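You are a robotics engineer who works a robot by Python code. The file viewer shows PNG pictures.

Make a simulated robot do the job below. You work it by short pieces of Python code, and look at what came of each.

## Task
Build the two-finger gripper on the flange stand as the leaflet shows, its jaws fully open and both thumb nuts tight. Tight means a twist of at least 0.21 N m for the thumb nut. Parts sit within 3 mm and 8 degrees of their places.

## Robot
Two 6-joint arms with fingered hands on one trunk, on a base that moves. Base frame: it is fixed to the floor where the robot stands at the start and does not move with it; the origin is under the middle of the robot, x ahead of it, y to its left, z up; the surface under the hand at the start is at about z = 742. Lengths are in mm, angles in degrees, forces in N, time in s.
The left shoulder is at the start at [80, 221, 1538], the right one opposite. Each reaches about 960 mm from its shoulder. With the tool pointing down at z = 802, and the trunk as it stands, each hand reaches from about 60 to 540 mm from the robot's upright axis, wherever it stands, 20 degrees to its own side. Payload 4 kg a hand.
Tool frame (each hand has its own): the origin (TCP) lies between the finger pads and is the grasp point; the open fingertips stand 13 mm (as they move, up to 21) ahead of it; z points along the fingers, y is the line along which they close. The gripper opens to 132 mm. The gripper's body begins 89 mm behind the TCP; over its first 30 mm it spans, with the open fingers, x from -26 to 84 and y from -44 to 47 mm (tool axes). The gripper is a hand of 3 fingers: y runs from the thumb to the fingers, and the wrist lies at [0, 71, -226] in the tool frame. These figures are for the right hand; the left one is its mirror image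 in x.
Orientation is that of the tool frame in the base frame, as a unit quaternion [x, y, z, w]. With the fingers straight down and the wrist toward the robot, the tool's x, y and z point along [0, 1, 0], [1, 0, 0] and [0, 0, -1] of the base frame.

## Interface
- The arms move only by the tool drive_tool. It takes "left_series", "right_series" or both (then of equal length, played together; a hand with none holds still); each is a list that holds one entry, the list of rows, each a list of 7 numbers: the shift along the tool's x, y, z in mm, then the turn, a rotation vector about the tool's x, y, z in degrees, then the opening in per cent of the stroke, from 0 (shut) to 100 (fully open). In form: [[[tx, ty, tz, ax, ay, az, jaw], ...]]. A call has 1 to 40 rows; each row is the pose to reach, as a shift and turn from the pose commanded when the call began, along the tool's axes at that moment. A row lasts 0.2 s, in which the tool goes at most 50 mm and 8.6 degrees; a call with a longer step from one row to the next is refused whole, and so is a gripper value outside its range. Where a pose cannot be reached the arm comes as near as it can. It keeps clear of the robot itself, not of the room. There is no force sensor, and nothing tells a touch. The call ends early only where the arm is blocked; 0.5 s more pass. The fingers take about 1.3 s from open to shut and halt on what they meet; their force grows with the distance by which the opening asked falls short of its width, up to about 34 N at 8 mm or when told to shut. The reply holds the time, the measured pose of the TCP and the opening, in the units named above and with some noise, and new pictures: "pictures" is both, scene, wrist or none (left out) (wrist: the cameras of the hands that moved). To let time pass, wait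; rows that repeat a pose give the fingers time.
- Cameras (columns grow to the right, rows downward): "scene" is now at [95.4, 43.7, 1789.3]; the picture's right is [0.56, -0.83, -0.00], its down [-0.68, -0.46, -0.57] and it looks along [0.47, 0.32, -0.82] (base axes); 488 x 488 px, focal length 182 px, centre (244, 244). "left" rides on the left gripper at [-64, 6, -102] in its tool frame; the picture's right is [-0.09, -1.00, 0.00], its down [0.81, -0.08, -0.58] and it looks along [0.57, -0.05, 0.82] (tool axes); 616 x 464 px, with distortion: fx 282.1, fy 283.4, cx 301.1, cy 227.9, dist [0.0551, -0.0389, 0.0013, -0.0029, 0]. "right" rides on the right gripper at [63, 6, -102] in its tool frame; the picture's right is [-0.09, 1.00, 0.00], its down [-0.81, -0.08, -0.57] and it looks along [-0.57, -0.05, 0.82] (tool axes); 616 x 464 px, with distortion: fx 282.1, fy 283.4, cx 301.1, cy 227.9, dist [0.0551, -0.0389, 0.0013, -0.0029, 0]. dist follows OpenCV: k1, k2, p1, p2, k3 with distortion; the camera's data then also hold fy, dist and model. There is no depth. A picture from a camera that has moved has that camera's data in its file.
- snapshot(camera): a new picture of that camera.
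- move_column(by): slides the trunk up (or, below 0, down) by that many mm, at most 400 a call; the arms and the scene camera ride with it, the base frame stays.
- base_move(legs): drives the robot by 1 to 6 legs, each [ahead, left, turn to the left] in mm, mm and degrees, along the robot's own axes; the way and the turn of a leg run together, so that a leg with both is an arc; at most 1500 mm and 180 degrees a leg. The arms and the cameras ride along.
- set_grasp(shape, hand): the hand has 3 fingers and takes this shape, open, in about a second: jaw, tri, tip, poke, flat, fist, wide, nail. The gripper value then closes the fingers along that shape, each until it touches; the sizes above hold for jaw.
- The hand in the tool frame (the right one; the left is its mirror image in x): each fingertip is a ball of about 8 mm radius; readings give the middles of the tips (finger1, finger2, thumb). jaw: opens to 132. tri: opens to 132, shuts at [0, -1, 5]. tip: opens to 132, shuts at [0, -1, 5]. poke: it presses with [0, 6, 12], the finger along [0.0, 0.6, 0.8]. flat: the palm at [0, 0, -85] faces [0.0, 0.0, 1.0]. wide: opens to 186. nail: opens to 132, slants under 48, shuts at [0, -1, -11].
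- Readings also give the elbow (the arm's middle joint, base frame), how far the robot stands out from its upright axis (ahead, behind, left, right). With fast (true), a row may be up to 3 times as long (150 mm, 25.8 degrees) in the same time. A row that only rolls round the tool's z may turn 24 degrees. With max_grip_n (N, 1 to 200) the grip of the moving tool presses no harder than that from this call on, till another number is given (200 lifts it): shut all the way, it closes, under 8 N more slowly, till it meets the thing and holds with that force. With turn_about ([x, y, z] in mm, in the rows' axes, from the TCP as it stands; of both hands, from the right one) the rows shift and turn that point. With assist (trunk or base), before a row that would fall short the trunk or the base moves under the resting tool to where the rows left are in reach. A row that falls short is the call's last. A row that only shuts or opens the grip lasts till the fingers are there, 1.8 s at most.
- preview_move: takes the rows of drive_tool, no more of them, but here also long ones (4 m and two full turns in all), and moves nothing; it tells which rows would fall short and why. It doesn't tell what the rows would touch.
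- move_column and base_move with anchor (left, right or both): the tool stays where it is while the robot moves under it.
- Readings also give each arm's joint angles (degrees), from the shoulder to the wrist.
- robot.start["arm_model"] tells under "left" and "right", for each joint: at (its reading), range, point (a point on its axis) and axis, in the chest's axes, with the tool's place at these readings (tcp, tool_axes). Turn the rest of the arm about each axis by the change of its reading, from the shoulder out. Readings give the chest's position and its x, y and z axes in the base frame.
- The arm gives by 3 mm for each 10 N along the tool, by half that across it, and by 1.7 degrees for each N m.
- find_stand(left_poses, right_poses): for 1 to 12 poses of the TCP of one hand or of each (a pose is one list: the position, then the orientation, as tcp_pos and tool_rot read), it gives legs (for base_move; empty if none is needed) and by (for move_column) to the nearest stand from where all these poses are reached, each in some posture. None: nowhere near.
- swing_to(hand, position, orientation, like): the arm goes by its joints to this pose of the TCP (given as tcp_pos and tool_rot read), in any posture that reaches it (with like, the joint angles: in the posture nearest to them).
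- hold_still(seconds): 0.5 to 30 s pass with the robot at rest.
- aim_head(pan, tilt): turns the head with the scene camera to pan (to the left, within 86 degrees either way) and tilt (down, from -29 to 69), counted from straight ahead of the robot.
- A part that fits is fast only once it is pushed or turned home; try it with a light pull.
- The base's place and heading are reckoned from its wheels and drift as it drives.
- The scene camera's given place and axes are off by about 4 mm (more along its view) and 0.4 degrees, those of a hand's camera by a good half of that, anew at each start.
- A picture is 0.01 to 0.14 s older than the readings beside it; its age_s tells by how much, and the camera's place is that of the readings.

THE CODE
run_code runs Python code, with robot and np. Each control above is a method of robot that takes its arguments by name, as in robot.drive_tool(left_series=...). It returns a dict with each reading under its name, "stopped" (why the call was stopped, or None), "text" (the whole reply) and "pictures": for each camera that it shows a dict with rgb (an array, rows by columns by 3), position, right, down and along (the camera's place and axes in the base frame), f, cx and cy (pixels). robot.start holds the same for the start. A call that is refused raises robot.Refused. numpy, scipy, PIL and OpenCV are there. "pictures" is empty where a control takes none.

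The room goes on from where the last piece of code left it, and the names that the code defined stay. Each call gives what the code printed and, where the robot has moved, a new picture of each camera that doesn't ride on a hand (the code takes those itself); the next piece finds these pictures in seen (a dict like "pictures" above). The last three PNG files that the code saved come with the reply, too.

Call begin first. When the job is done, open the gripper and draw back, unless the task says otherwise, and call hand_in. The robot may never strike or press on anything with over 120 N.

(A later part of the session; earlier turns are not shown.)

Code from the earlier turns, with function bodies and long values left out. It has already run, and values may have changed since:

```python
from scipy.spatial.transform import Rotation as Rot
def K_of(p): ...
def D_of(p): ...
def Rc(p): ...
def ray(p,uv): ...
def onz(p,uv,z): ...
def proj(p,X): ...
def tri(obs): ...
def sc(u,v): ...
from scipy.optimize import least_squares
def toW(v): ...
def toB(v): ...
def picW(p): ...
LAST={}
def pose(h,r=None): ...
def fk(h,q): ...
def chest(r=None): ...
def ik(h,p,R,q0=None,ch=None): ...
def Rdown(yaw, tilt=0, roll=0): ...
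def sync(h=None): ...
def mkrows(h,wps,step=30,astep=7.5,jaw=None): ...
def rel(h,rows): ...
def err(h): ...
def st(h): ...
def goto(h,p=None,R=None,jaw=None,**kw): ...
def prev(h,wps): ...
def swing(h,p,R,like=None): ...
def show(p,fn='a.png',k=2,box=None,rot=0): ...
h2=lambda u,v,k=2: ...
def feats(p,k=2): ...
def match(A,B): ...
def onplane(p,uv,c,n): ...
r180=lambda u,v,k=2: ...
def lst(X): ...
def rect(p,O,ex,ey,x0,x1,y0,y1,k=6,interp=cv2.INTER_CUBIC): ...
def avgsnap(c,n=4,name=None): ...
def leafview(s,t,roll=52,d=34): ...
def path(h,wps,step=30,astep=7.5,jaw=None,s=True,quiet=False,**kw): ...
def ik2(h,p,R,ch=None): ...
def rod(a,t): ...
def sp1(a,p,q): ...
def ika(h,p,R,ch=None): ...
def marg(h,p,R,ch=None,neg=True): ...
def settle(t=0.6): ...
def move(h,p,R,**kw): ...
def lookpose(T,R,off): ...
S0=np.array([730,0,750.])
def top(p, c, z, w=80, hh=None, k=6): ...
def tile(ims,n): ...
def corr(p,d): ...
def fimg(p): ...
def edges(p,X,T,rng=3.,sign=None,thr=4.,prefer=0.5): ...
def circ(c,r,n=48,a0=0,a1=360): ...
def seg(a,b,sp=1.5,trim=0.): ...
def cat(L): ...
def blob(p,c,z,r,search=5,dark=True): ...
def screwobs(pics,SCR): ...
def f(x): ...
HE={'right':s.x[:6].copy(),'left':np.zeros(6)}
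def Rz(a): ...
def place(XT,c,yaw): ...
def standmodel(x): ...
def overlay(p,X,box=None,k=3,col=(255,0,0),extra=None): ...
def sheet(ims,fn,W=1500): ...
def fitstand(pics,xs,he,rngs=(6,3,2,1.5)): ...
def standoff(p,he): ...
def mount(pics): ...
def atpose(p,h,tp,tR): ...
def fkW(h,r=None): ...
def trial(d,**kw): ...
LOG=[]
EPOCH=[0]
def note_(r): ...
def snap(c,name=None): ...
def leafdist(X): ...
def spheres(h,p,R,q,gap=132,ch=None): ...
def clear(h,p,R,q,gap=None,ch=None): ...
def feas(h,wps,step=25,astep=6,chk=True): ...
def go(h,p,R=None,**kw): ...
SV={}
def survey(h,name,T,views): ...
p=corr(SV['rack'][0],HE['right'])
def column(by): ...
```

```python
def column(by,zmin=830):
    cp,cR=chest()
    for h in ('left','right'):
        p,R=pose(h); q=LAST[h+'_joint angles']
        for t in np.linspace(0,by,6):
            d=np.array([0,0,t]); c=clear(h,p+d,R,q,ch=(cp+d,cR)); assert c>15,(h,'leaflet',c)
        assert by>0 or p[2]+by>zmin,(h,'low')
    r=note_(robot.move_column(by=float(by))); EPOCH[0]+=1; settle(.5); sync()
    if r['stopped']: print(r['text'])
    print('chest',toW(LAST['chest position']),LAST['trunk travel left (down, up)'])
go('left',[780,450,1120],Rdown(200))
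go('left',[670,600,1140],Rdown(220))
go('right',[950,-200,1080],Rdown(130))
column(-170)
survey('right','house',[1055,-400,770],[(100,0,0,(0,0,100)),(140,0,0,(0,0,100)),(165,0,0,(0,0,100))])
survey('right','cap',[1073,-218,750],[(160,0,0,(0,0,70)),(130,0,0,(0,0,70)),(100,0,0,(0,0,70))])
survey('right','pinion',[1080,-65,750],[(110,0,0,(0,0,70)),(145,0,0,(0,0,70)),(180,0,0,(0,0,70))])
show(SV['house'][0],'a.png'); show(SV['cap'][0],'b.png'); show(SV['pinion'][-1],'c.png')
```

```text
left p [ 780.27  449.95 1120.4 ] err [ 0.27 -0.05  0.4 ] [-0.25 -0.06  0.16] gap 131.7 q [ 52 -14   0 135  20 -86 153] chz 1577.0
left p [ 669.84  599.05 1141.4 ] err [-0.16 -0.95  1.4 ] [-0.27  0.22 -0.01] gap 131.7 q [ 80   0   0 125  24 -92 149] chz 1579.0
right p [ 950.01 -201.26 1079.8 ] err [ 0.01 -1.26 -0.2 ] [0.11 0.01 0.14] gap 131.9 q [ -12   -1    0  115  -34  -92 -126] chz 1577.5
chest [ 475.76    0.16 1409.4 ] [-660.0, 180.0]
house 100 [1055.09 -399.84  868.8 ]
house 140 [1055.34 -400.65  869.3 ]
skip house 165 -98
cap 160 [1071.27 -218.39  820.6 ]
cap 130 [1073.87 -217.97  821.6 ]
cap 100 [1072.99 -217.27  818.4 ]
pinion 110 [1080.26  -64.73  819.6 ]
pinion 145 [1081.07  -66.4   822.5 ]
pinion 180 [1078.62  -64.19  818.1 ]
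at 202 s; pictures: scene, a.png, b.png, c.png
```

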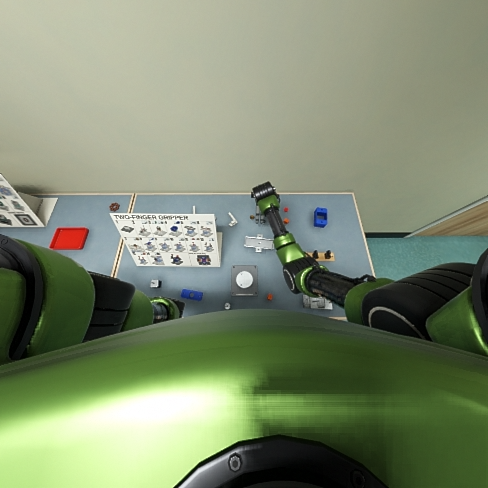

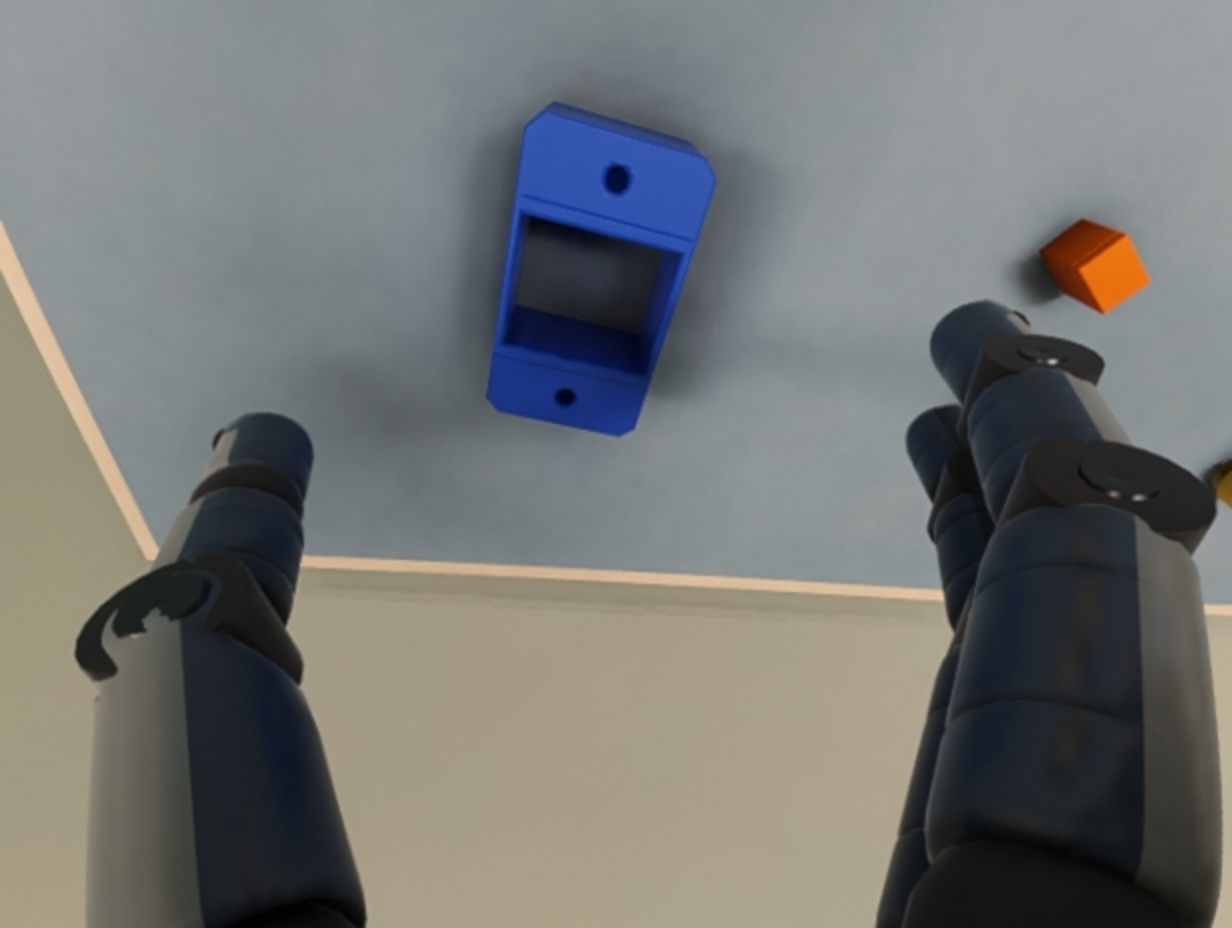

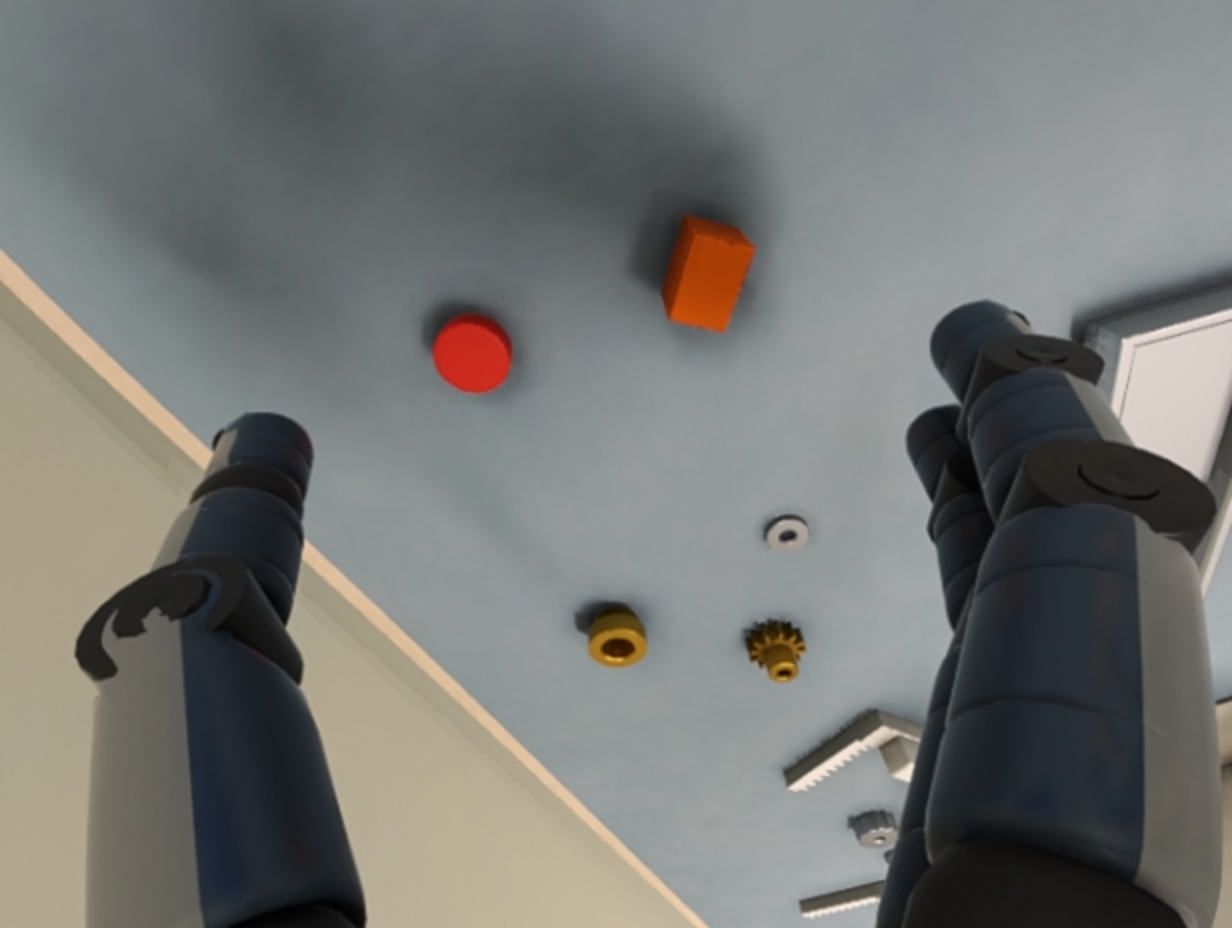

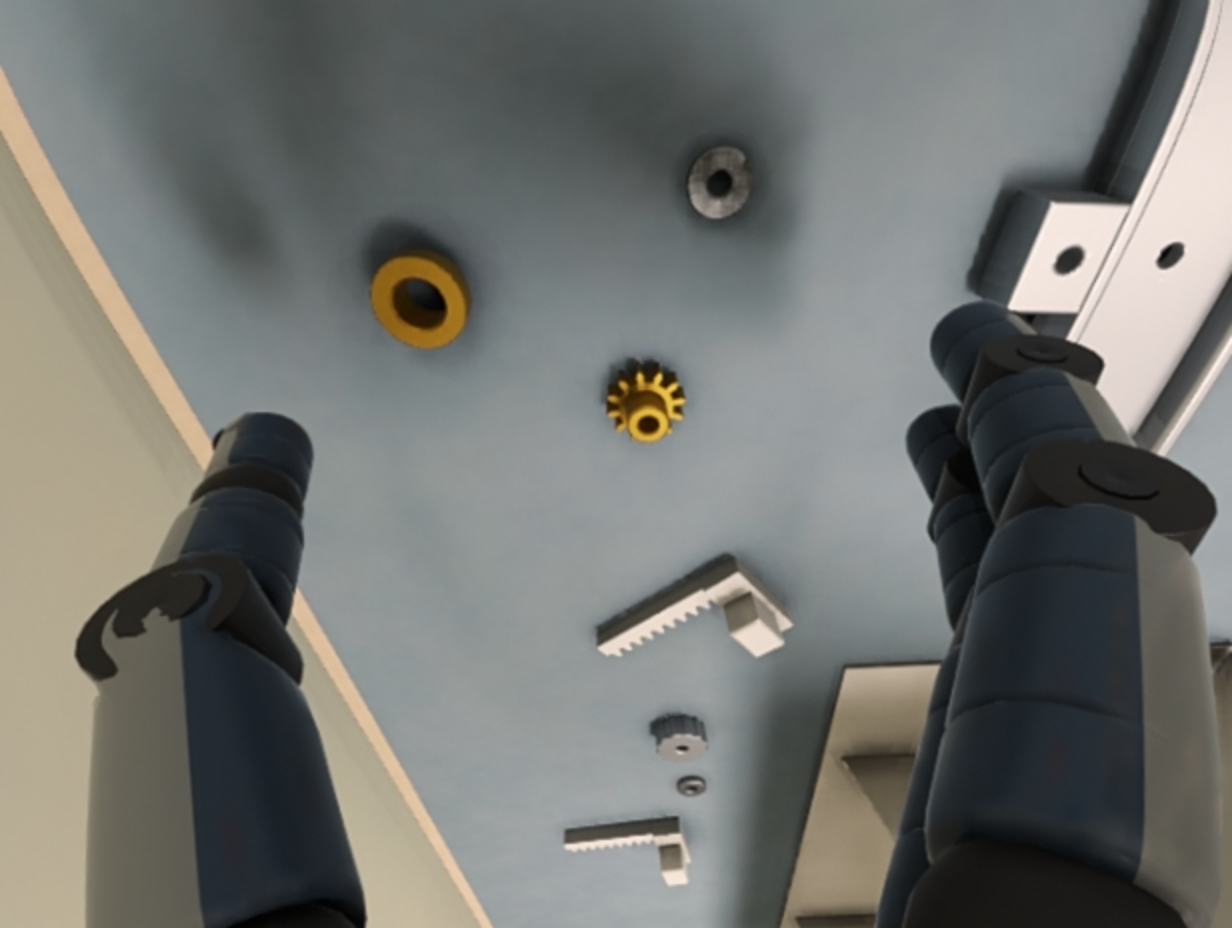

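```python
prevk=None
for d in LOG:
    cp,cR=chest(d); k=tuple(cp)
    if k==prevk: continue
    prevk=k
    out=[]
    for h in ('right','left'):
        a,b=fkW(h,d); p,R=pose(h,d); out+= [p-a,np.degrees(Rot.from_matrix(R@b.T).as_rotvec())]
    print(cp,(cR[:2,2]*1000).round(1),round(np.degrees(np.arctan2(cR[1,0],cR[0,0])),2),*out,d['robot x, y, heading'])
```

```text
[ 472.92   -0.71 1577.9 ] [-0.1 -0.2] -0.02 [ 2.58  2.83 -0.25] [-0.07  0.22  0.05] [ 2.82  1.81 -2.42] [-0.16  0.08  0.1 ] [417.9, 223.2, 28.2]
[ 473.02   -0.53 1578.  ] [-0.  -0.1] -0.03 [ 2.08  1.2  -0.43] [-0.19  0.29  0.02] [ 2.79  1.62 -2.59] [-0.16  0.07  0.1 ] [418.0, 223.3, 28.2]
[ 474.97   -1.34 1577.5 ] [ 0.9 -0. ] -0.03 [ 2.17  1.95 -0.72] [-0.01  0.2  -0.02] [ 3.79  2.85 -3.85] [-0.07  0.16  0.1 ] [418.0, 223.3, 28.2]
[ 475.32   -1.53 1577.5 ] [ 1.1 -0.1] -0.03 [ 2.82  1.39 -0.14] [-0.13  0.24  0.06] [ 3.56  2.9  -3.72] [-0.08  0.15 -0.05] [418.0, 223.2, 28.2]
[ 475.41   -1.58 1577.4 ] [ 1.2 -0.2] -0.02 [ 2.56  0.83 -0.21] [-0.27  0.22  0.03] [ 3.8   2.88 -3.68] [-0.08  0.14  0.1 ] [417.9, 223.2, 28.2]
[ 474.92   -1.43 1577.5 ] [ 0.9 -0. ] -0.02 [ 3.02  2.19 -1.61] [-0.18  0.27 -0.11] [ 3.89  2.95 -3.75] [-0.07  0.16  0.1 ] [417.9, 223.2, 28.2]
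[ 474.83   -1.38 1577.4 ] [0.8 0. ] -0.02 [ 2.8   2.56 -1.73] [-0.13  0.23 -0.18] [ 3.82  2.94 -3.69] [-0.07  0.17  0.1 ] [417.9, 223.2, 28.2]
[ 475.58   -0.19 1577.  ] [1.3 0.5] -0.03 [ 1.07  1.38 -0.38] [-0.09  0.1  -0.03] [ 3.13  1.28 -1.39] [-0.15  0.11  0.1 ] [417.9, 223.3, 28.2]
[ 475.58   -0.19 1576.9 ] [1.3 0.5] -0.02 [ 3.79  1.93 -1.12] [-0.07  0.23 -0.01] [ 3.27  1.25 -1.42] [-0.16  0.11  0.1 ] [417.9, 223.2, 28.2]
[ 475.39   -0.32 1577.  ] [1.1 0.4] -0.02 [ 2.58  2.05 -1.29] [-0.08  0.2  -0.02] [ 2.81  1.17 -1.99] [-0.33  0.17  0.1 ] [417.9, 223.2, 28.2]
[ 475.71   -0.15 1577.  ] [1.3 0.5] -0.02 [ 2.6   2.34 -1.09] [-0.16  0.14  0.18] [ 3.04  1.25 -1.45] [-0.15  0.11  0.1 ] [417.9, 223.3, 28.2]
[ 475.85   -0.11 1576.9 ] [1.4 0.5] -0.02 [ 1.9   1.24 -0.22] [-0.14  0.02  0.01] [ 3.41  1.66 -1.37] [-0.15  0.1   0.1 ] [417.9, 223.2, 28.2]
[ 475.89   -0.02 1576.9 ] [1.4 0.5] -0.02 [ 1.61  1.3  -0.27] [-0.06  0.29 -0.15] [ 3.36  1.57 -1.47] [-0.15  0.1   0.1 ] [417.9, 223.2, 28.2]
[ 475.39   -0.55 1576.9 ] [1.1 0.3] -0.02 [2.06 1.38 0.33] [-0.12  0.16  0.02] [ 3.27  1.36 -1.39] [-0.16  0.12  0.1 ] [417.9, 223.2, 28.2]
[ 474.44   -0.84 1577.9 ] [1.  0.2] -0.03 [ 2.9   1.89 -0.5 ] [-0.08  0.12 -0.11] [ 4.2   1.76 -2.36] [-0.2   0.31  0.09] [417.9, 223.2, 28.2]
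[ 474.08   -1.09 1577.9 ] [ 0.8 -0.1] -0.03 [ 2.49  2.93 -1.66] [-0.09  0.13 -0.11] [ 3.54  2.75 -2.46] [ 0.08  0.2  -0.09] [417.9, 223.2, 28.2]
[ 474.7    0.5 1577. ] [1.2 0.6] -0.02 [ 3.79  2.18 -0.65] [-0.06  0.11 -0.12] [ 3.53  3.16 -0.71] [-0.04  0.1   0.03] [417.9, 223.2, 28.2]
[ 474.96    0.14 1579.  ] [1.1 1.1] -0.02 [ 3.18  3.45 -2.69] [-0.15  0.22 -0.12] [ 3.23  3.36 -3.09] [-0.16  0.1   0.  ] [417.9, 223.2, 28.2]
[ 476.56    1.44 1577.5 ] [1.3 0.8] -0.03 [ 0.94  1.26 -1.43] [-0.06  0.31  0.  ] [ 2.46  1.01 -1.79] [-0.12  0.02 -0.19] [418.0, 223.3, 28.2]
[ 475.63    0.12 1409.4 ] [1.1 0.8] -0.02 [ 1.75  2.74 -1.16] [-0.08  0.27 -0.03] [ 3.65  3.06 -1.67] [-0.09  0.08 -0.26] [417.9, 223.2, 28.2]
[ 475.76    0.16 1409.4 ] [1.2 0.8] -0.02 [ 1.77  2.67 -1.11] [-0.08  0.26 -0.19] [ 3.71  3.08 -2.05] [-0.09  0.07 -0.26] [417.9, 223.2, 28.2]
[ 476.02    1.5  1409.1 ] [1.8 0.3] -0.03 [ 3.25  0.3  -1.43] [-0.14  0.13 -0.06] [ 4.06  0.69 -1.8 ] [-0.08  0.17 -0.22] [418.0, 223.2, 28.2]
[ 475.71    1.55 1409.1 ] [1.5 0.3] -0.02 [ 2.74  0.81 -1.98] [-0.15  0.21  0.01] [ 3.96  0.85 -1.87] [-0.09  0.1  -0.18] [417.9, 223.2, 28.2]
[ 474.07    0.38 1409.6 ] [1.5 0.8] -0.03 [ 3.51  1.26 -2.7 ] [-0.04  0.19  0.  ] [ 4.44  1.13 -3.97] [-0.14  0.01 -0.18] [417.9, 223.2, 28.2]
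[ 474.02    0.29 1409.6 ] [1.6 0.7] -0.02 [ 3.85  1.   -2.55] [-0.14  0.18 -0.01] [ 4.57  1.24 -3.87] [-0.14  0.01 -0.18] [417.9, 223.2, 28.2]
[ 474.43    0.42 1409.6 ] [1.8 0.8] -0.03 [ 4.41  1.47 -1.18] [-0.07  0.12  0.07] [ 4.47  1.21 -3.94] [-0.13 -0.   -0.18] [417.9, 223.2, 28.2]
[ 474.16    0.34 1409.6 ] [1.7 0.8] -0.02 [ 4.02  1.36 -1.44] [-0.07  0.13 -0.09] [ 4.5   1.33 -3.85] [-0.14  0.   -0.18] [417.9, 223.2, 28.2]
[ 474.43    0.42 1409.6 ] [1.8 0.8] -0.03 [ 4.38  1.78 -3.15] [-0.14  0.18 -0.08] [ 4.76  1.84 -3.31] [-0.02  0.06 -0.22] [418.0, 223.2, 28.2]
[ 475.62    1.6  1409.6 ] [1.9 1.2] -0.02 [ 2.98  1.19 -2.31] [-0.12  0.26 -0.07] [ 3.63  0.95 -3.78] [-0.1   0.07 -0.23] [417.9, 223.2, 28.2]
[ 475.53    1.64 1409.6 ] [1.9 1.2] -0.02 [ 3.65  2.16 -1.59] [-0.06  0.11 -0.05] [ 3.63  0.95 -3.8 ] [-0.1   0.08 -0.23] [417.9, 223.3, 28.2]
[ 475.3     1.42 1409.6 ] [1.6 1.1] -0.02 [ 3.69  1.3  -1.04] [ 0.01  0.32 -0.01] [ 3.41  1.24 -3.11] [-0.02 -0.01 -0.18] [417.9, 223.2, 28.2]
[ 475.26    1.34 1409.6 ] [1.5 1. ] -0.02 [ 2.32  1.99 -2.81] [ 0.01  0.22 -0.1 ] [ 3.3   0.54 -3.95] [-0.12  0.01 -0.18] [418.0, 223.2, 28.2]
at 202 s; pictures: none, as the robot has not moved
```

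```python
def basemove(legs):
    r=note_(robot.base_move(legs=[[float(x) for x in l] for l in legs])); EPOCH[0]+=1; settle(1); sync()
    print('base',r['stopped'],toW(LAST['robot x, y, heading'][:2]+[0]),LAST['robot x, y, heading'][2])
go('right',[950,-250,880],Rdown(120))
column(170)
basemove([[-110,0,0]])
survey('right','plate',[625,-350,750],[(90,0,0,(0,0,130)),(50,0,0,(0,0,130)),(0,0,0,(0,0,130))])
for i,p in enumerate(SV['plate'][:3]): show(p,'abc'[i]+'.png')
```

```text
right p [ 950.78 -251.16  880.4 ] err [ 0.78 -1.16  0.4 ] [0.34 0.01 0.15] gap 131.9 q [  -5   -2    0  111  -35  -89 -121] chz 1410.0
chest [ 475.86    0.56 1574.6 ] [-830.0, 10.0]
base None [366.    -2.64   0.  ] 27.8
plate 90 [ 626.91 -350.32  879.2 ]
plate 50 [ 624.52 -349.28  880.7 ]
skip plate 0 -0.7693889302778985
at 216 s; pictures: scene, a.png, b.png
```

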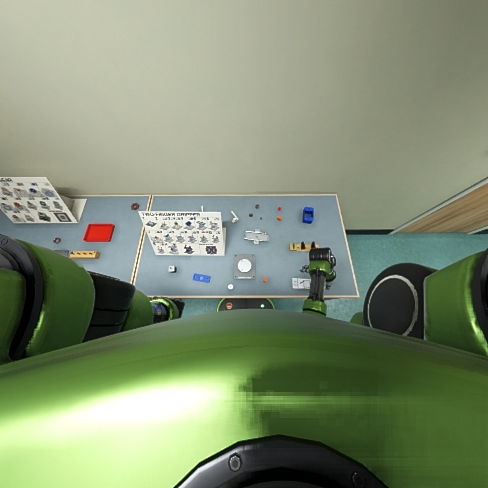

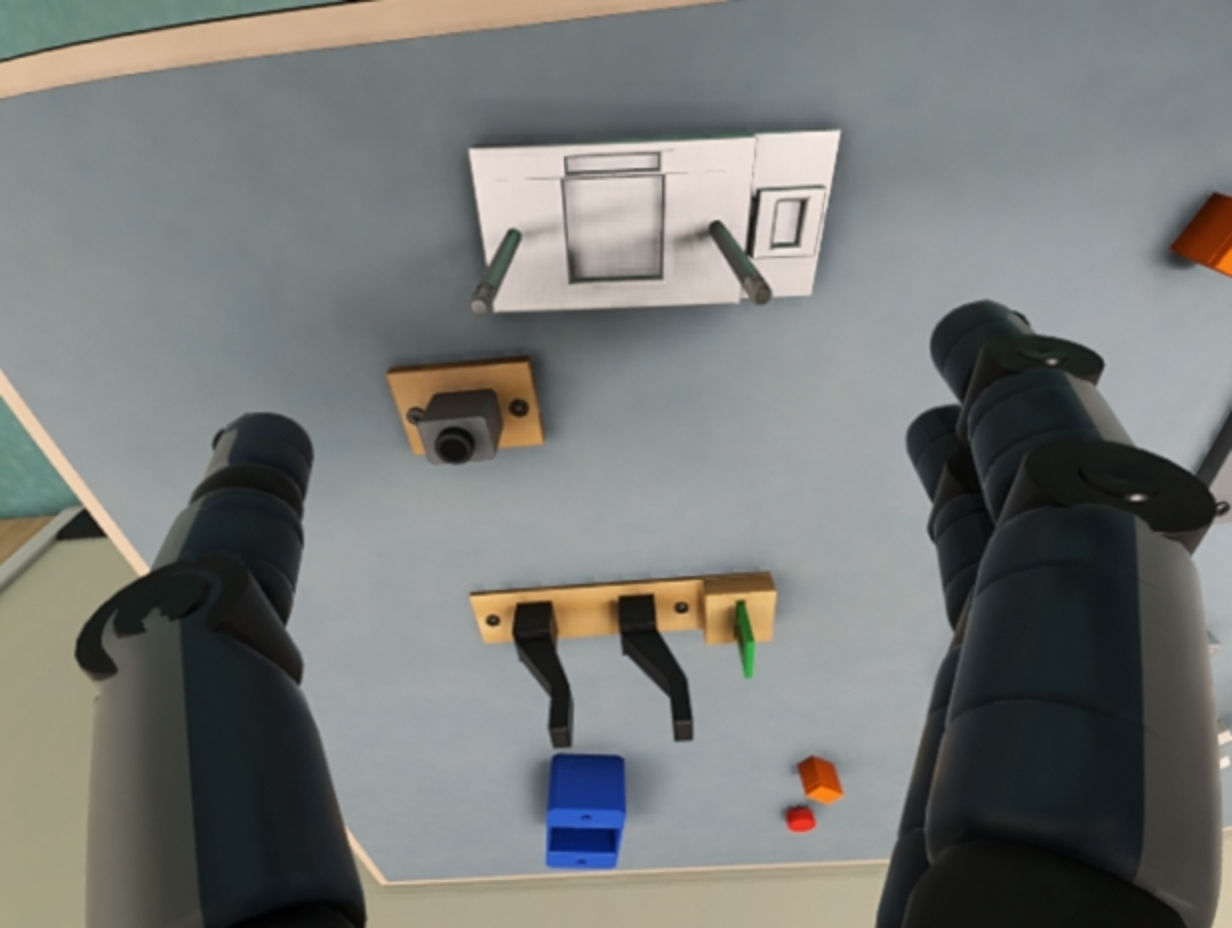

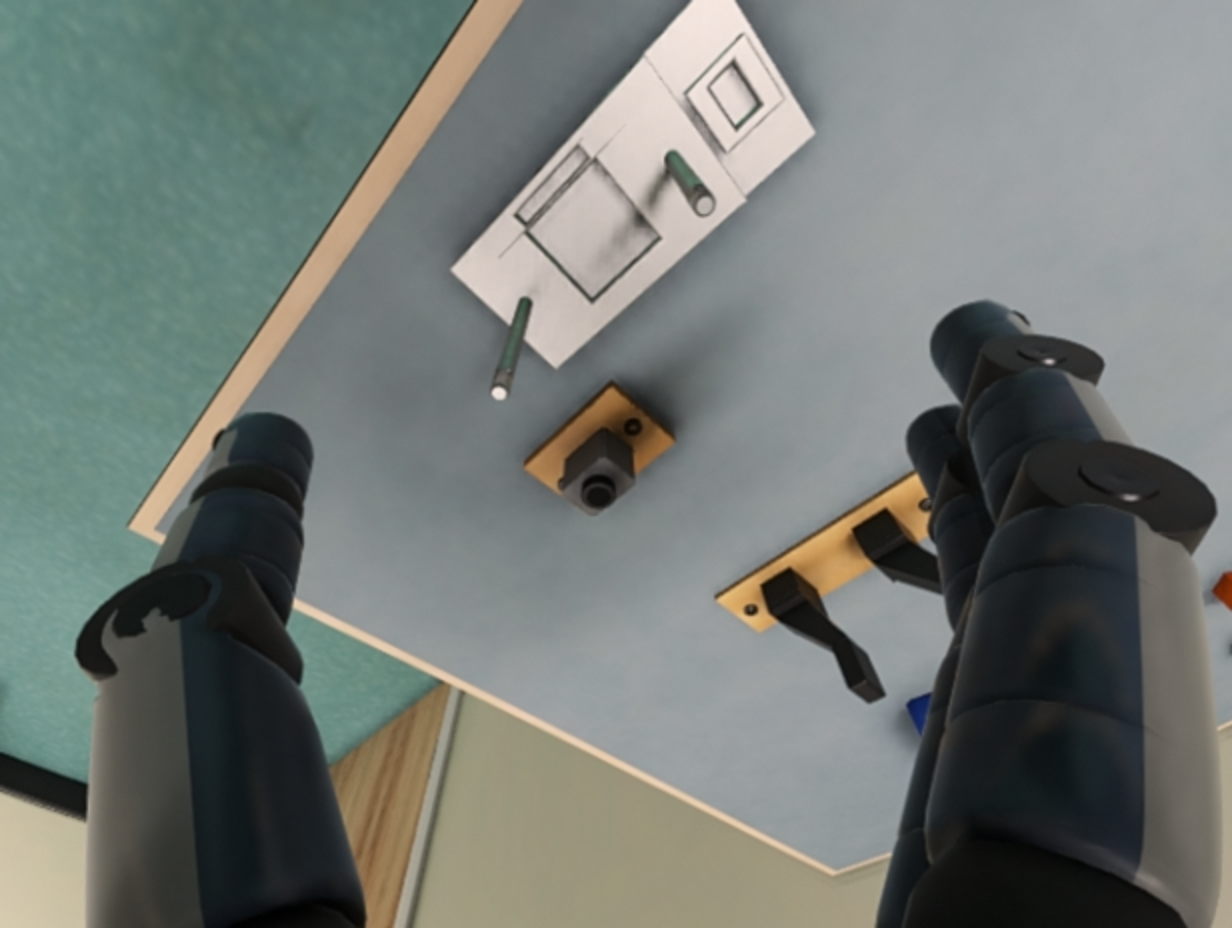

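```python
survey('right','plate',[625,-350,750],[(20,0,0,(0,0,130)),(70,0,-20,(-20,0,130)),(110,0,20,(0,0,130)),(125,0,0,(0,0,130))])
go('right',[700,-150,900],Rdown(120))
S0=np.array([720,9,760.])
survey('right','stand',S0,[(120,0,0,(-10,0,90)),(90,0,0,(-15,0,80)),(90,-15,0,(-15,0,80)),(110,0,15,(-10,0,90)),(140,0,-20,(-10,0,90)),(150,0,0,(-15,0,60)),(180,0,0,(-10,0,70)),(180,-15,10,(-10,0,110)),(195,0,0,(0,0,140)),(170,15,0,(-10,0,80)),(150,0,0,(10,30,130)),(150,0,0,(-40,-30,80))])
```

```text
plate 20 [ 624.93 -349.16  880.  ]
plate 70 [ 565.08 -329.45  865.5 ]
plate 110 [ 667.6  -335.37  872.3 ]
STOPPED None [('right hand out of reach, approached as far as the arm can', "row 4 (row 4: the arm would meet the robot's body; short by 10.0 mm and 5.0 degrees)")]
right p [ 633.55 -346.15  878.1 ] err [ 8.55  3.85 -1.9 ] [-1.85  4.02 -3.1 ] gap 131.9 q [  19  -28    0  103  -35  -51 -126] chz 1576.4
Traceback (most recent call last):
  File "code33", line 2, in <module>
    survey('right','plate',[625,-350,750],[(20,0,0,(0,0,130)),(70,0,-20,(-20,0,130)),(110,0,20,(0,0,130)),(125,0,0,(0,0,130))])
    ~~~~~~^^^^^^^^^^^^^^^^^^^^^^^^^^^^^^^^^^^^^^^^^^^^^^^^^^^^^^^^^^^^^^^^^^^^^^^^^^^^^^^^^^^^^^^^^^^^^^^^^^^^^^^^^^^^^^^^^^^^^
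  File "code26", line 49, in survey
    goto(h,P,R,quiet=True); settle(.5); SV.setdefault(name,[]).append(avgsnap(h,3)); print(name,yaw,pose(h)[0])
    ~~~~^^^^^^^^^^^^^^^^^^
  File "code6", line 38, in goto
    def goto(h,p=None,R=None,jaw=None,**kw): return path(h,[(p,R,jaw)],**kw)
                                                    ~~~~^^^^^^^^^^^^^^^^^^^^
  File "code16", line 13, in path
    print('STOPPED',r['stopped'],[(k,r[k]) for k in odd]); st(h); raise RuntimeError('stopped')
                                                                  ^^^^^^^^^^^^^^^^^^^^^^^^^^^^^
RuntimeError: stopped
at 225 s; pictures: scene
```

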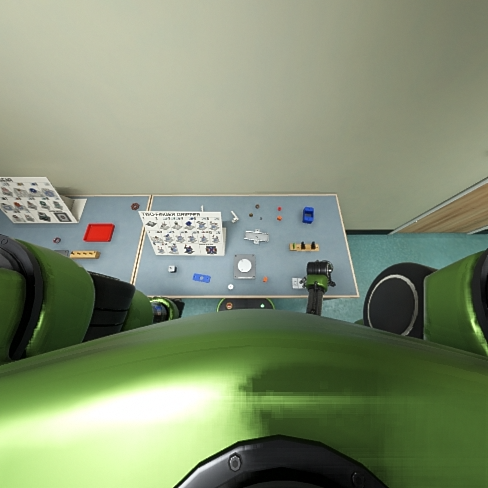

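```python
go('right',[720,-300,950],Rdown(120))
go('left',[640,400,980],Rdown(230))
survey('left','motor',[716,433,760],[(250,0,0,(0,0,110)),(215,0,0,(0,0,110)),(180,0,0,(0,0,110))])
survey('left','cover',[654,252,745],[(180,0,0,(0,0,100)),(225,0,0,(0,0,100)),(270,0,0,(0,0,100))])
survey('left','standL',S0,[(240,0,0,(10,0,90)),(270,0,0,(15,0,80)),(270,-15,0,(15,0,80)),(250,0,-15,(10,0,90)),(220,0,20,(10,0,90)),(210,0,0,(15,0,60)),(180,0,0,(10,0,70)),(180,-15,-10,(10,0,110)),(165,0,0,(0,0,140)),(190,15,0,(10,0,80)),(210,0,0,(-10,30,130)),(210,0,0,(40,-30,80))])
show(SV['motor'][0],'a.png'); show(SV['cover'][0],'b.png'); show(SV['standL'][0],'c.png')
```

```text
right p [ 720.73 -299.98  950.7 ] err [0.73 0.02 0.7 ] [-0.11 -0.35 -0.1 ] gap 131.9 q [   4  -22    0  112  -35  -69 -118] chz 1576.4
Traceback (most recent call last):
  File "code34", line 3, in <module>
    go('left',[640,400,980],Rdown(230))
    ~~^^^^^^^^^^^^^^^^^^^^^^^^^^^^^^^^^
  File "code26", line 42, in go
    m=feas(h,[(p,R)]); assert m>0.5,('infeasible',m)
                              ^^^^^
AssertionError: ('infeasible', -98)
at 227 s; pictures: scene
```

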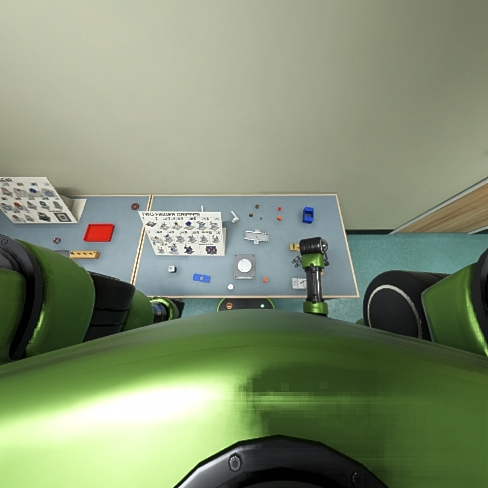

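```python
_feas0=feas
def feas(h,wps,**kw):
    m=_feas0(h,wps,**kw)
    if m>0.5:
        rows=mkrows(h,wps,100,20)
        if len(rows)<=40:
            t=robot.preview_move(**{h+'_series':[rel(h,rows)]})['text']
            if 'every row is in reach' not in t: print(t.split('\n')[0][:200]); return -96
    return m
def swingchk(h,q1):
    q0=np.array(LAST[h+'_joint angles']); cp,cR=chest(); cl=999; zm=9999
    for t in np.linspace(0,1,25):
        q=q0+(q1-q0)*t; a,b,_=fk(h,q); p=cp+cR@a; R=cR@b
        cl=min(cl,clear(h,p,R,q)); X,r=spheres(h,p,R,q); zm=min(zm,(X[:,2]-r).min())
    return cl,zm
def sw(h,p,R,zsafe=900):
    mg,q=marg(h,p,R); assert mg>1,('unreachable',mg)
    cl,zm=swingchk(h,q); print('swing clearance',round(cl),round(zm)); assert cl>40 and zm>zsafe
    swing(h,p,R,like=q)
go('right',[700,-150,900],Rdown(120))
S0=np.array([720,9,760.])
survey('right','stand',S0,[(120,0,0,(-10,0,90)),(90,0,0,(-15,0,80)),(90,-15,0,(-15,0,80)),(110,0,15,(-10,0,90)),(140,0,-20,(-10,0,90)),(150,0,0,(-15,0,60)),(180,0,0,(-10,0,70)),(180,-15,10,(-10,0,110)),(195,0,0,(0,0,140)),(170,15,0,(-10,0,80)),(150,0,0,(10,30,130)),(150,0,0,(-40,-30,80))])
go('right',[720,-300,950],Rdown(120))
go('left',[660,450,1020],Rdown(180))
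survey('left','motor',[716,433,760],[(180,0,0,(0,0,110))])
go('left',[660,380,1000],Rdown(170))
sw('left',[660,380,1000],Rdown(260))
survey('left','motor',[716,433,760],[(260,0,0,(0,0,110)),(295,0,0,(0,0,110))])
survey('left','cover',[654,252,745],[(290,0,0,(0,0,100)),(260,0,0,(0,0,100)),(230,0,0,(0,0,100))])
survey('left','standL',S0,[(240,0,0,(10,0,90)),(270,0,0,(15,0,80)),(270,-15,0,(15,0,80)),(250,0,-15,(10,0,90)),(220,0,20,(10,0,90)),(210,0,0,(15,0,60)),(180,0,0,(10,0,70)),(180,-15,-10,(10,0,110)),(165,0,0,(0,0,140)),(190,15,0,(10,0,80)),(210,0,0,(-10,30,130)),(210,0,0,(40,-30,80))])
show(SV['motor'][1],'a.png'); show(SV['cover'][0],'b.png'); show(SV['standL'][0],'c.png')
```

```text
right p [ 699.77 -151.11  899.4 ] err [-0.23 -1.11 -0.6 ] [-0.12  0.11 -0.26] gap 131.9 q [-31 -18   0 100 -40 -85 -85] chz 1576.4
stand 120 [710.63   5.86 850.7 ]
stand 90 [705.88   9.07 837.9 ]
stand 90 [703.99 -11.33 838.9 ]
stand 110 [732.77  12.56 849.9 ]
stand 140 [693.41 -20.99 842.6 ]
stand 150 [714.64  -3.85 819.1 ]
stand 180 [718.86  -3.16 829.2 ]
stand 180 [748.05  18.93 866.9 ]
stand 195 [720.4    8.26 900.8 ]
stand 170 [695.99   3.46 837.2 ]
stand 150 [752.89   1.41 890.5 ]
stand 150 [674.05 -11.61 837.3 ]
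right p [ 716.51 -298.98  950.4 ] err [-3.49  1.02  0.4 ] [ 0.11  0.12 -0.  ] gap 131.9 q [   4  -22    0  112  -35  -69 -118] chz 1575.3
left p [ 659.01  450.66 1019.4 ] err [-0.99  0.66 -0.6 ] [ 0.04  0.16 -0.01] gap 131.7 q [ 58 -16   0 120  33 -81 124] chz 1576.4
motor 180 [719.98 432.63 870.4 ]
left p [ 656.35  380.05 1000.9 ] err [-3.65  0.05  0.9 ] [-0.05 -0.15 -0.02] gap 131.7 q [ 50 -24   0 122  35 -78 118] chz 1576.4
swing clearance 141 973
left p [ 659.34  378.01 1000.3 ] err [-0.66 -1.99  0.3 ] [-0.18  0.18  0.19] gap 131.7 q [  24  -24    0  122  -33  -76 -122] chz 1576.4
motor 260 [719.51 435.15 871.2 ]
motor 295 [713.61 433.41 870.1 ]
cover 290 [653.73 254.14 845.3 ]
cover 260 [654.83 249.59 845.1 ]
cover 230 [653.01 252.14 844.  ]
standL 240 [713.08  14.3  848.4 ]
standL 270 [704.88   8.47 841.6 ]
standL 270 [702.76  29.19 837.7 ]
standL 250 [735.25   4.44 848.7 ]
standL 220 [693.16  40.52 841.  ]
standL 210 [712.4  22.6 820.4]
standL 180 [720.7   18.18 830.9 ]
standL 180 [748.64  -0.19 865.6 ]
standL 165 [718.77   9.02 899.7 ]
standL 190 [698.6   14.75 836.9 ]
standL 210 [751.15  15.81 890.5 ]
standL 210 [675.15  28.58 839.5 ]
at 304 s; pictures: scene, a.png, b.png, c.png
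```

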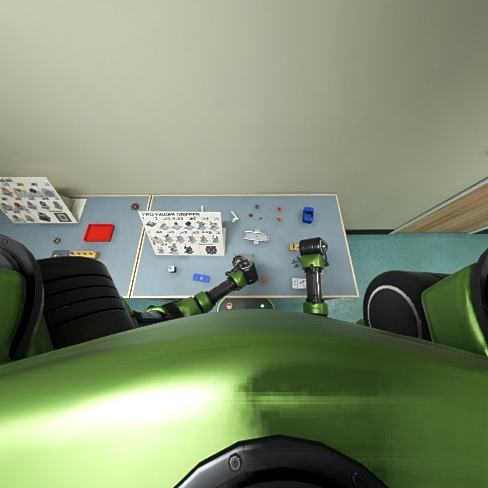

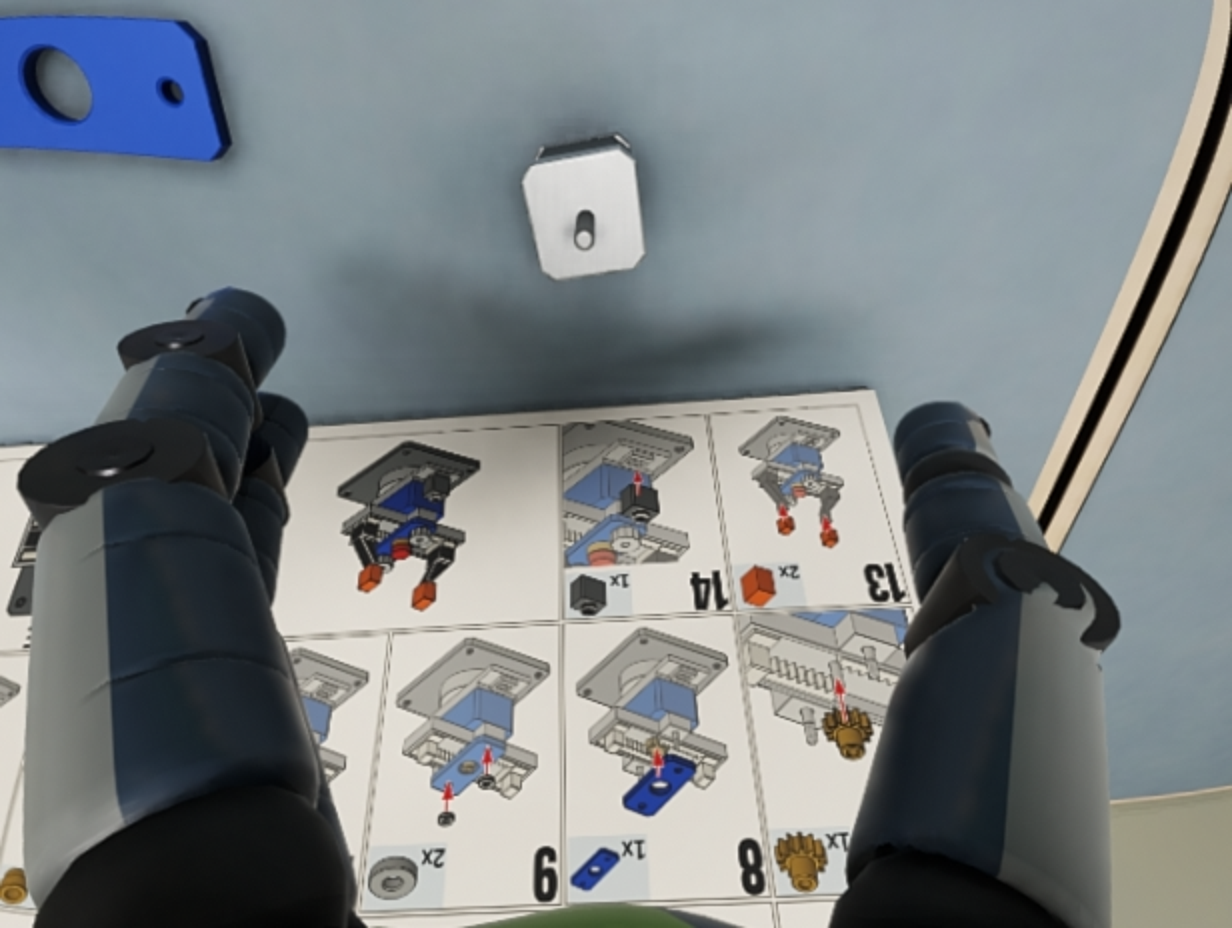

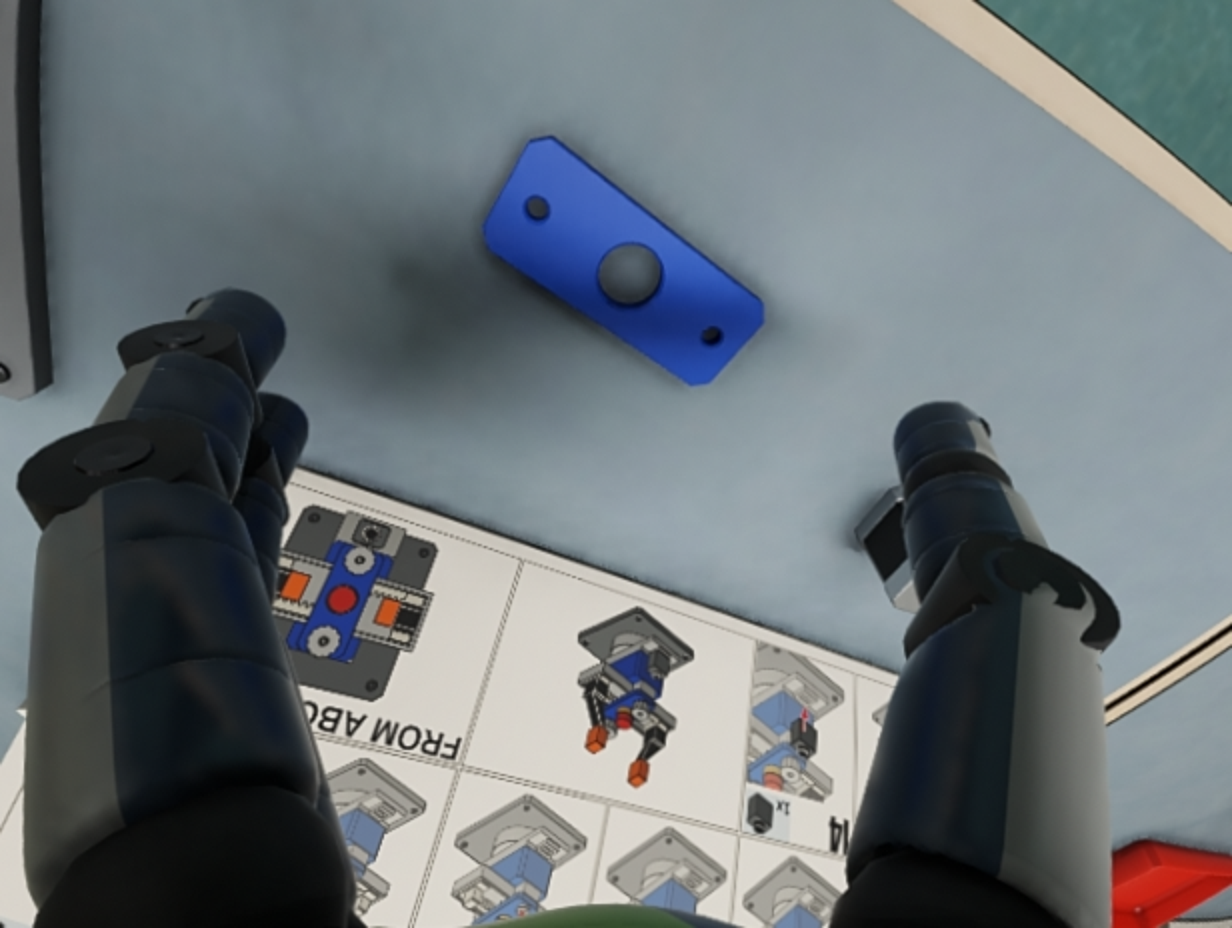

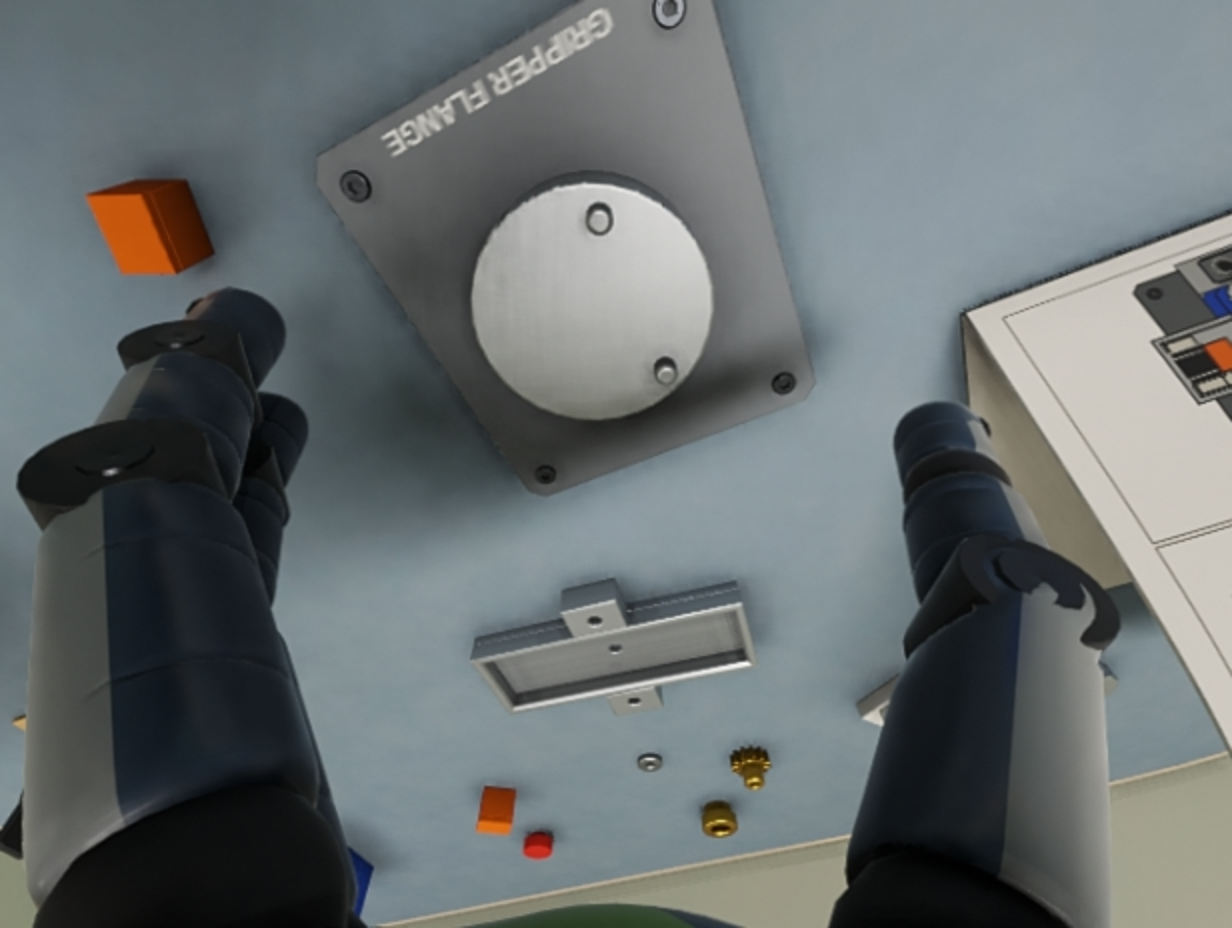

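```python
def uniq(h):
    out=[];pq=None
    for d in LOG:
        q=np.array(d[h+'_joint angles']); k=np.r_[q*5,d[h+'_tcp_pos']]
        if pq is None or np.abs(k-pq).max()>0.75: out.append(d); pq=k
    return out
def chestR(d):
    cR=chest(d)[1]; U,_,Vt=np.linalg.svd(cR); return U@Vt
U={h:uniq(h) for h in ('left','right')}; print({h:len(U[h]) for h in U})
FKC={h:[fk(h,d[h+'_joint angles'])[:2] for d in U[h]] for h in U}
nE=EPOCH[0]+1
CH=[];pk=None
for d in LOG:
    c=np.array(d['chest position'])
    if pk is None or np.abs(c-pk).max()>.45: CH.append(d); pk=c
def applyK(K,a,b):
    R1=Rot.from_rotvec(np.radians(K[3:6])).as_matrix(); R2=Rot.from_rotvec(np.radians(K[9:12])).as_matrix()
    return K[:3]+R1@(a+b@K[6:9]), R1@b@R2
def chestpos(E,Lv,cR): return E+np.array([cR[0,2]*Lv,cR[1,2]*Lv,0])
CRs={h:[chestR(d) for d in U[h]] for h in U}; POs={h:[pose(h,d) for d in U[h]] for h in U}
def f(x):
    Ks={'left':x[:12],'right':x[12:24]}; Lv=x[24]; E=x[25:].reshape(-1,3); r=[]
    for h in U:
        for d,(a,b),cR,(p,R) in zip(U[h],FKC[h],CRs[h],POs[h]):
            a,b=applyK(Ks[h],a,b); r.append(np.r_[chestpos(E[d['epoch']],Lv,cR)+cR@a-p, 7*np.degrees(Rot.from_matrix(cR@b@R.T).as_rotvec())])
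    r.append(np.concatenate([chestpos(E[d['epoch']],Lv,chestR(d))-chest(d)[0] for d in CH]))
    return np.concatenate(r)
E0=np.array([np.mean([chest(d)[0] for d in LOG if d['epoch']==e],0) for e in range(nE)])
s=least_squares(f,np.r_[np.zeros(24),1400,E0.ravel()],x_scale='jac')
print(s.x[:12],s.x[12:24],s.x[24],s.x[25:].reshape(-1,3),sep='\n')
nl,nr=len(U['left']),len(U['right']); r=s.fun
print('left',r[:nl*6].reshape(-1,6).std(0),'right',r[nl*6:(nl+nr)*6].reshape(-1,6).std(0),'chest',r[(nl+nr)*6:].reshape(-1,3).std(0))
KK={'left':s.x[:12].copy(),'right':s.x[12:24].copy()}; LEV=s.x[24]; EP={e:v.copy() for e,v in enumerate(s.x[25:].reshape(-1,3))}
```

```text
{'left': 46, 'right': 63}
[ 3.27  2.61 -4.56 -0.19  0.03  0.   -0.71 -0.12 -5.46 -0.05 -0.09  0.01]
[18.71  3.04  2.72 -0.01  1.29 -0.13 -0.58 -0.35 -2.27  0.63 -0.72 -0.13]
-1063.851745602012
[[ 475.27    0.06 1563.03]
 [ 475.3     1.46 1439.19]
 [ 395.76    1.57 1577.16]
 [ 364.9     0.36 1575.54]]
left [ 3.66  1.44 31.26  0.66  0.65  0.62] right [10.62  1.32 28.78  3.02  1.66  0.68] chest [ 4.01  1.78 32.09]
at 304 s; pictures: none, as the robot has not moved
```

```python
def ekey(d): return np.r_[d['trunk travel left (down, up)'][0],d['robot x, y, heading'][:2]]
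e=0;pk=ekey(LOG[0])
for d in LOG:
    k=ekey(d)
    if np.abs(k-pk).max()>1.6: e+=1; pk=k
    d['epoch']=e
EPOCH[0]=e; EK=[pk]
def note_(r):
    LAST.clear(); LAST.update({k:v for k,v in r.items() if k!='pictures'})
    d={k:v for k,v in LAST.items() if k!='text'}; k=ekey(d)
    if np.abs(k-EK[0]).max()>1.6: EPOCH[0]+=1; EK[0]=k
    d['epoch']=EPOCH[0]; LOG.append(d); return r
nE=e+1
E0=np.array([np.mean([chest(d)[0] for d in LOG if d['epoch']==e],0) for e in range(nE)])
s=least_squares(f,np.r_[np.zeros(24),1400,E0.ravel()],x_scale='jac')
print(s.x[:12],s.x[12:24],s.x[24],s.x[25:].reshape(-1,3),sep='\n')
r=s.fun
print('left',r[:nl*6].reshape(-1,6).std(0),'right',r[nl*6:(nl+nr)*6].reshape(-1,6).std(0),'chest',r[(nl+nr)*6:].reshape(-1,3).std(0))
KK={'left':s.x[:12].copy(),'right':s.x[12:24].copy()}; LEV=s.x[24]; EP={e:v.copy() for e,v in enumerate(s.x[25:].reshape(-1,3))}
print([(e,[d for d in LOG if d['epoch']==e][-1]['trunk travel left (down, up)'],toW([d for d in LOG if d['epoch']==e][-1]['robot x, y, heading'][:2]+[0])) for e in range(nE)])
```

```text
[ 4.67  2.62 -2.05 -0.11  0.14 -0.01 -0.35  0.12 -1.4  -0.01  0.01  0.  ]
[ 5.1   2.7  -0.4  -0.09  0.2  -0.04 -0.12  0.02 -0.25  0.02 -0.02 -0.03]
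1556.0693957749816
[[ 473.28   -0.67 1577.7 ]
 [ 473.03   -0.42 1409.4 ]
 [ 473.69   -0.37 1575.76]
 [ 362.84   -0.52 1575.72]]
left [0.63 0.65 0.66 0.57 0.6  0.62] right [0.65 0.6  0.61 0.47 0.6  0.51] chest [0.66 0.55 0.55]
[(0, [-830.0, 10.0], array([473.91,   0.92,   0.  ])), (1, [-660.0, 180.0], array([473.77,   0.88,   0.  ])), (2, [-830.0, 10.0], array([473.77,   0.88,   0.  ])), (3, [-828.0, 12.0], array([366.  ,  -2.64,   0.  ]))]
at 304 s; pictures: none, as the robot has not moved
```

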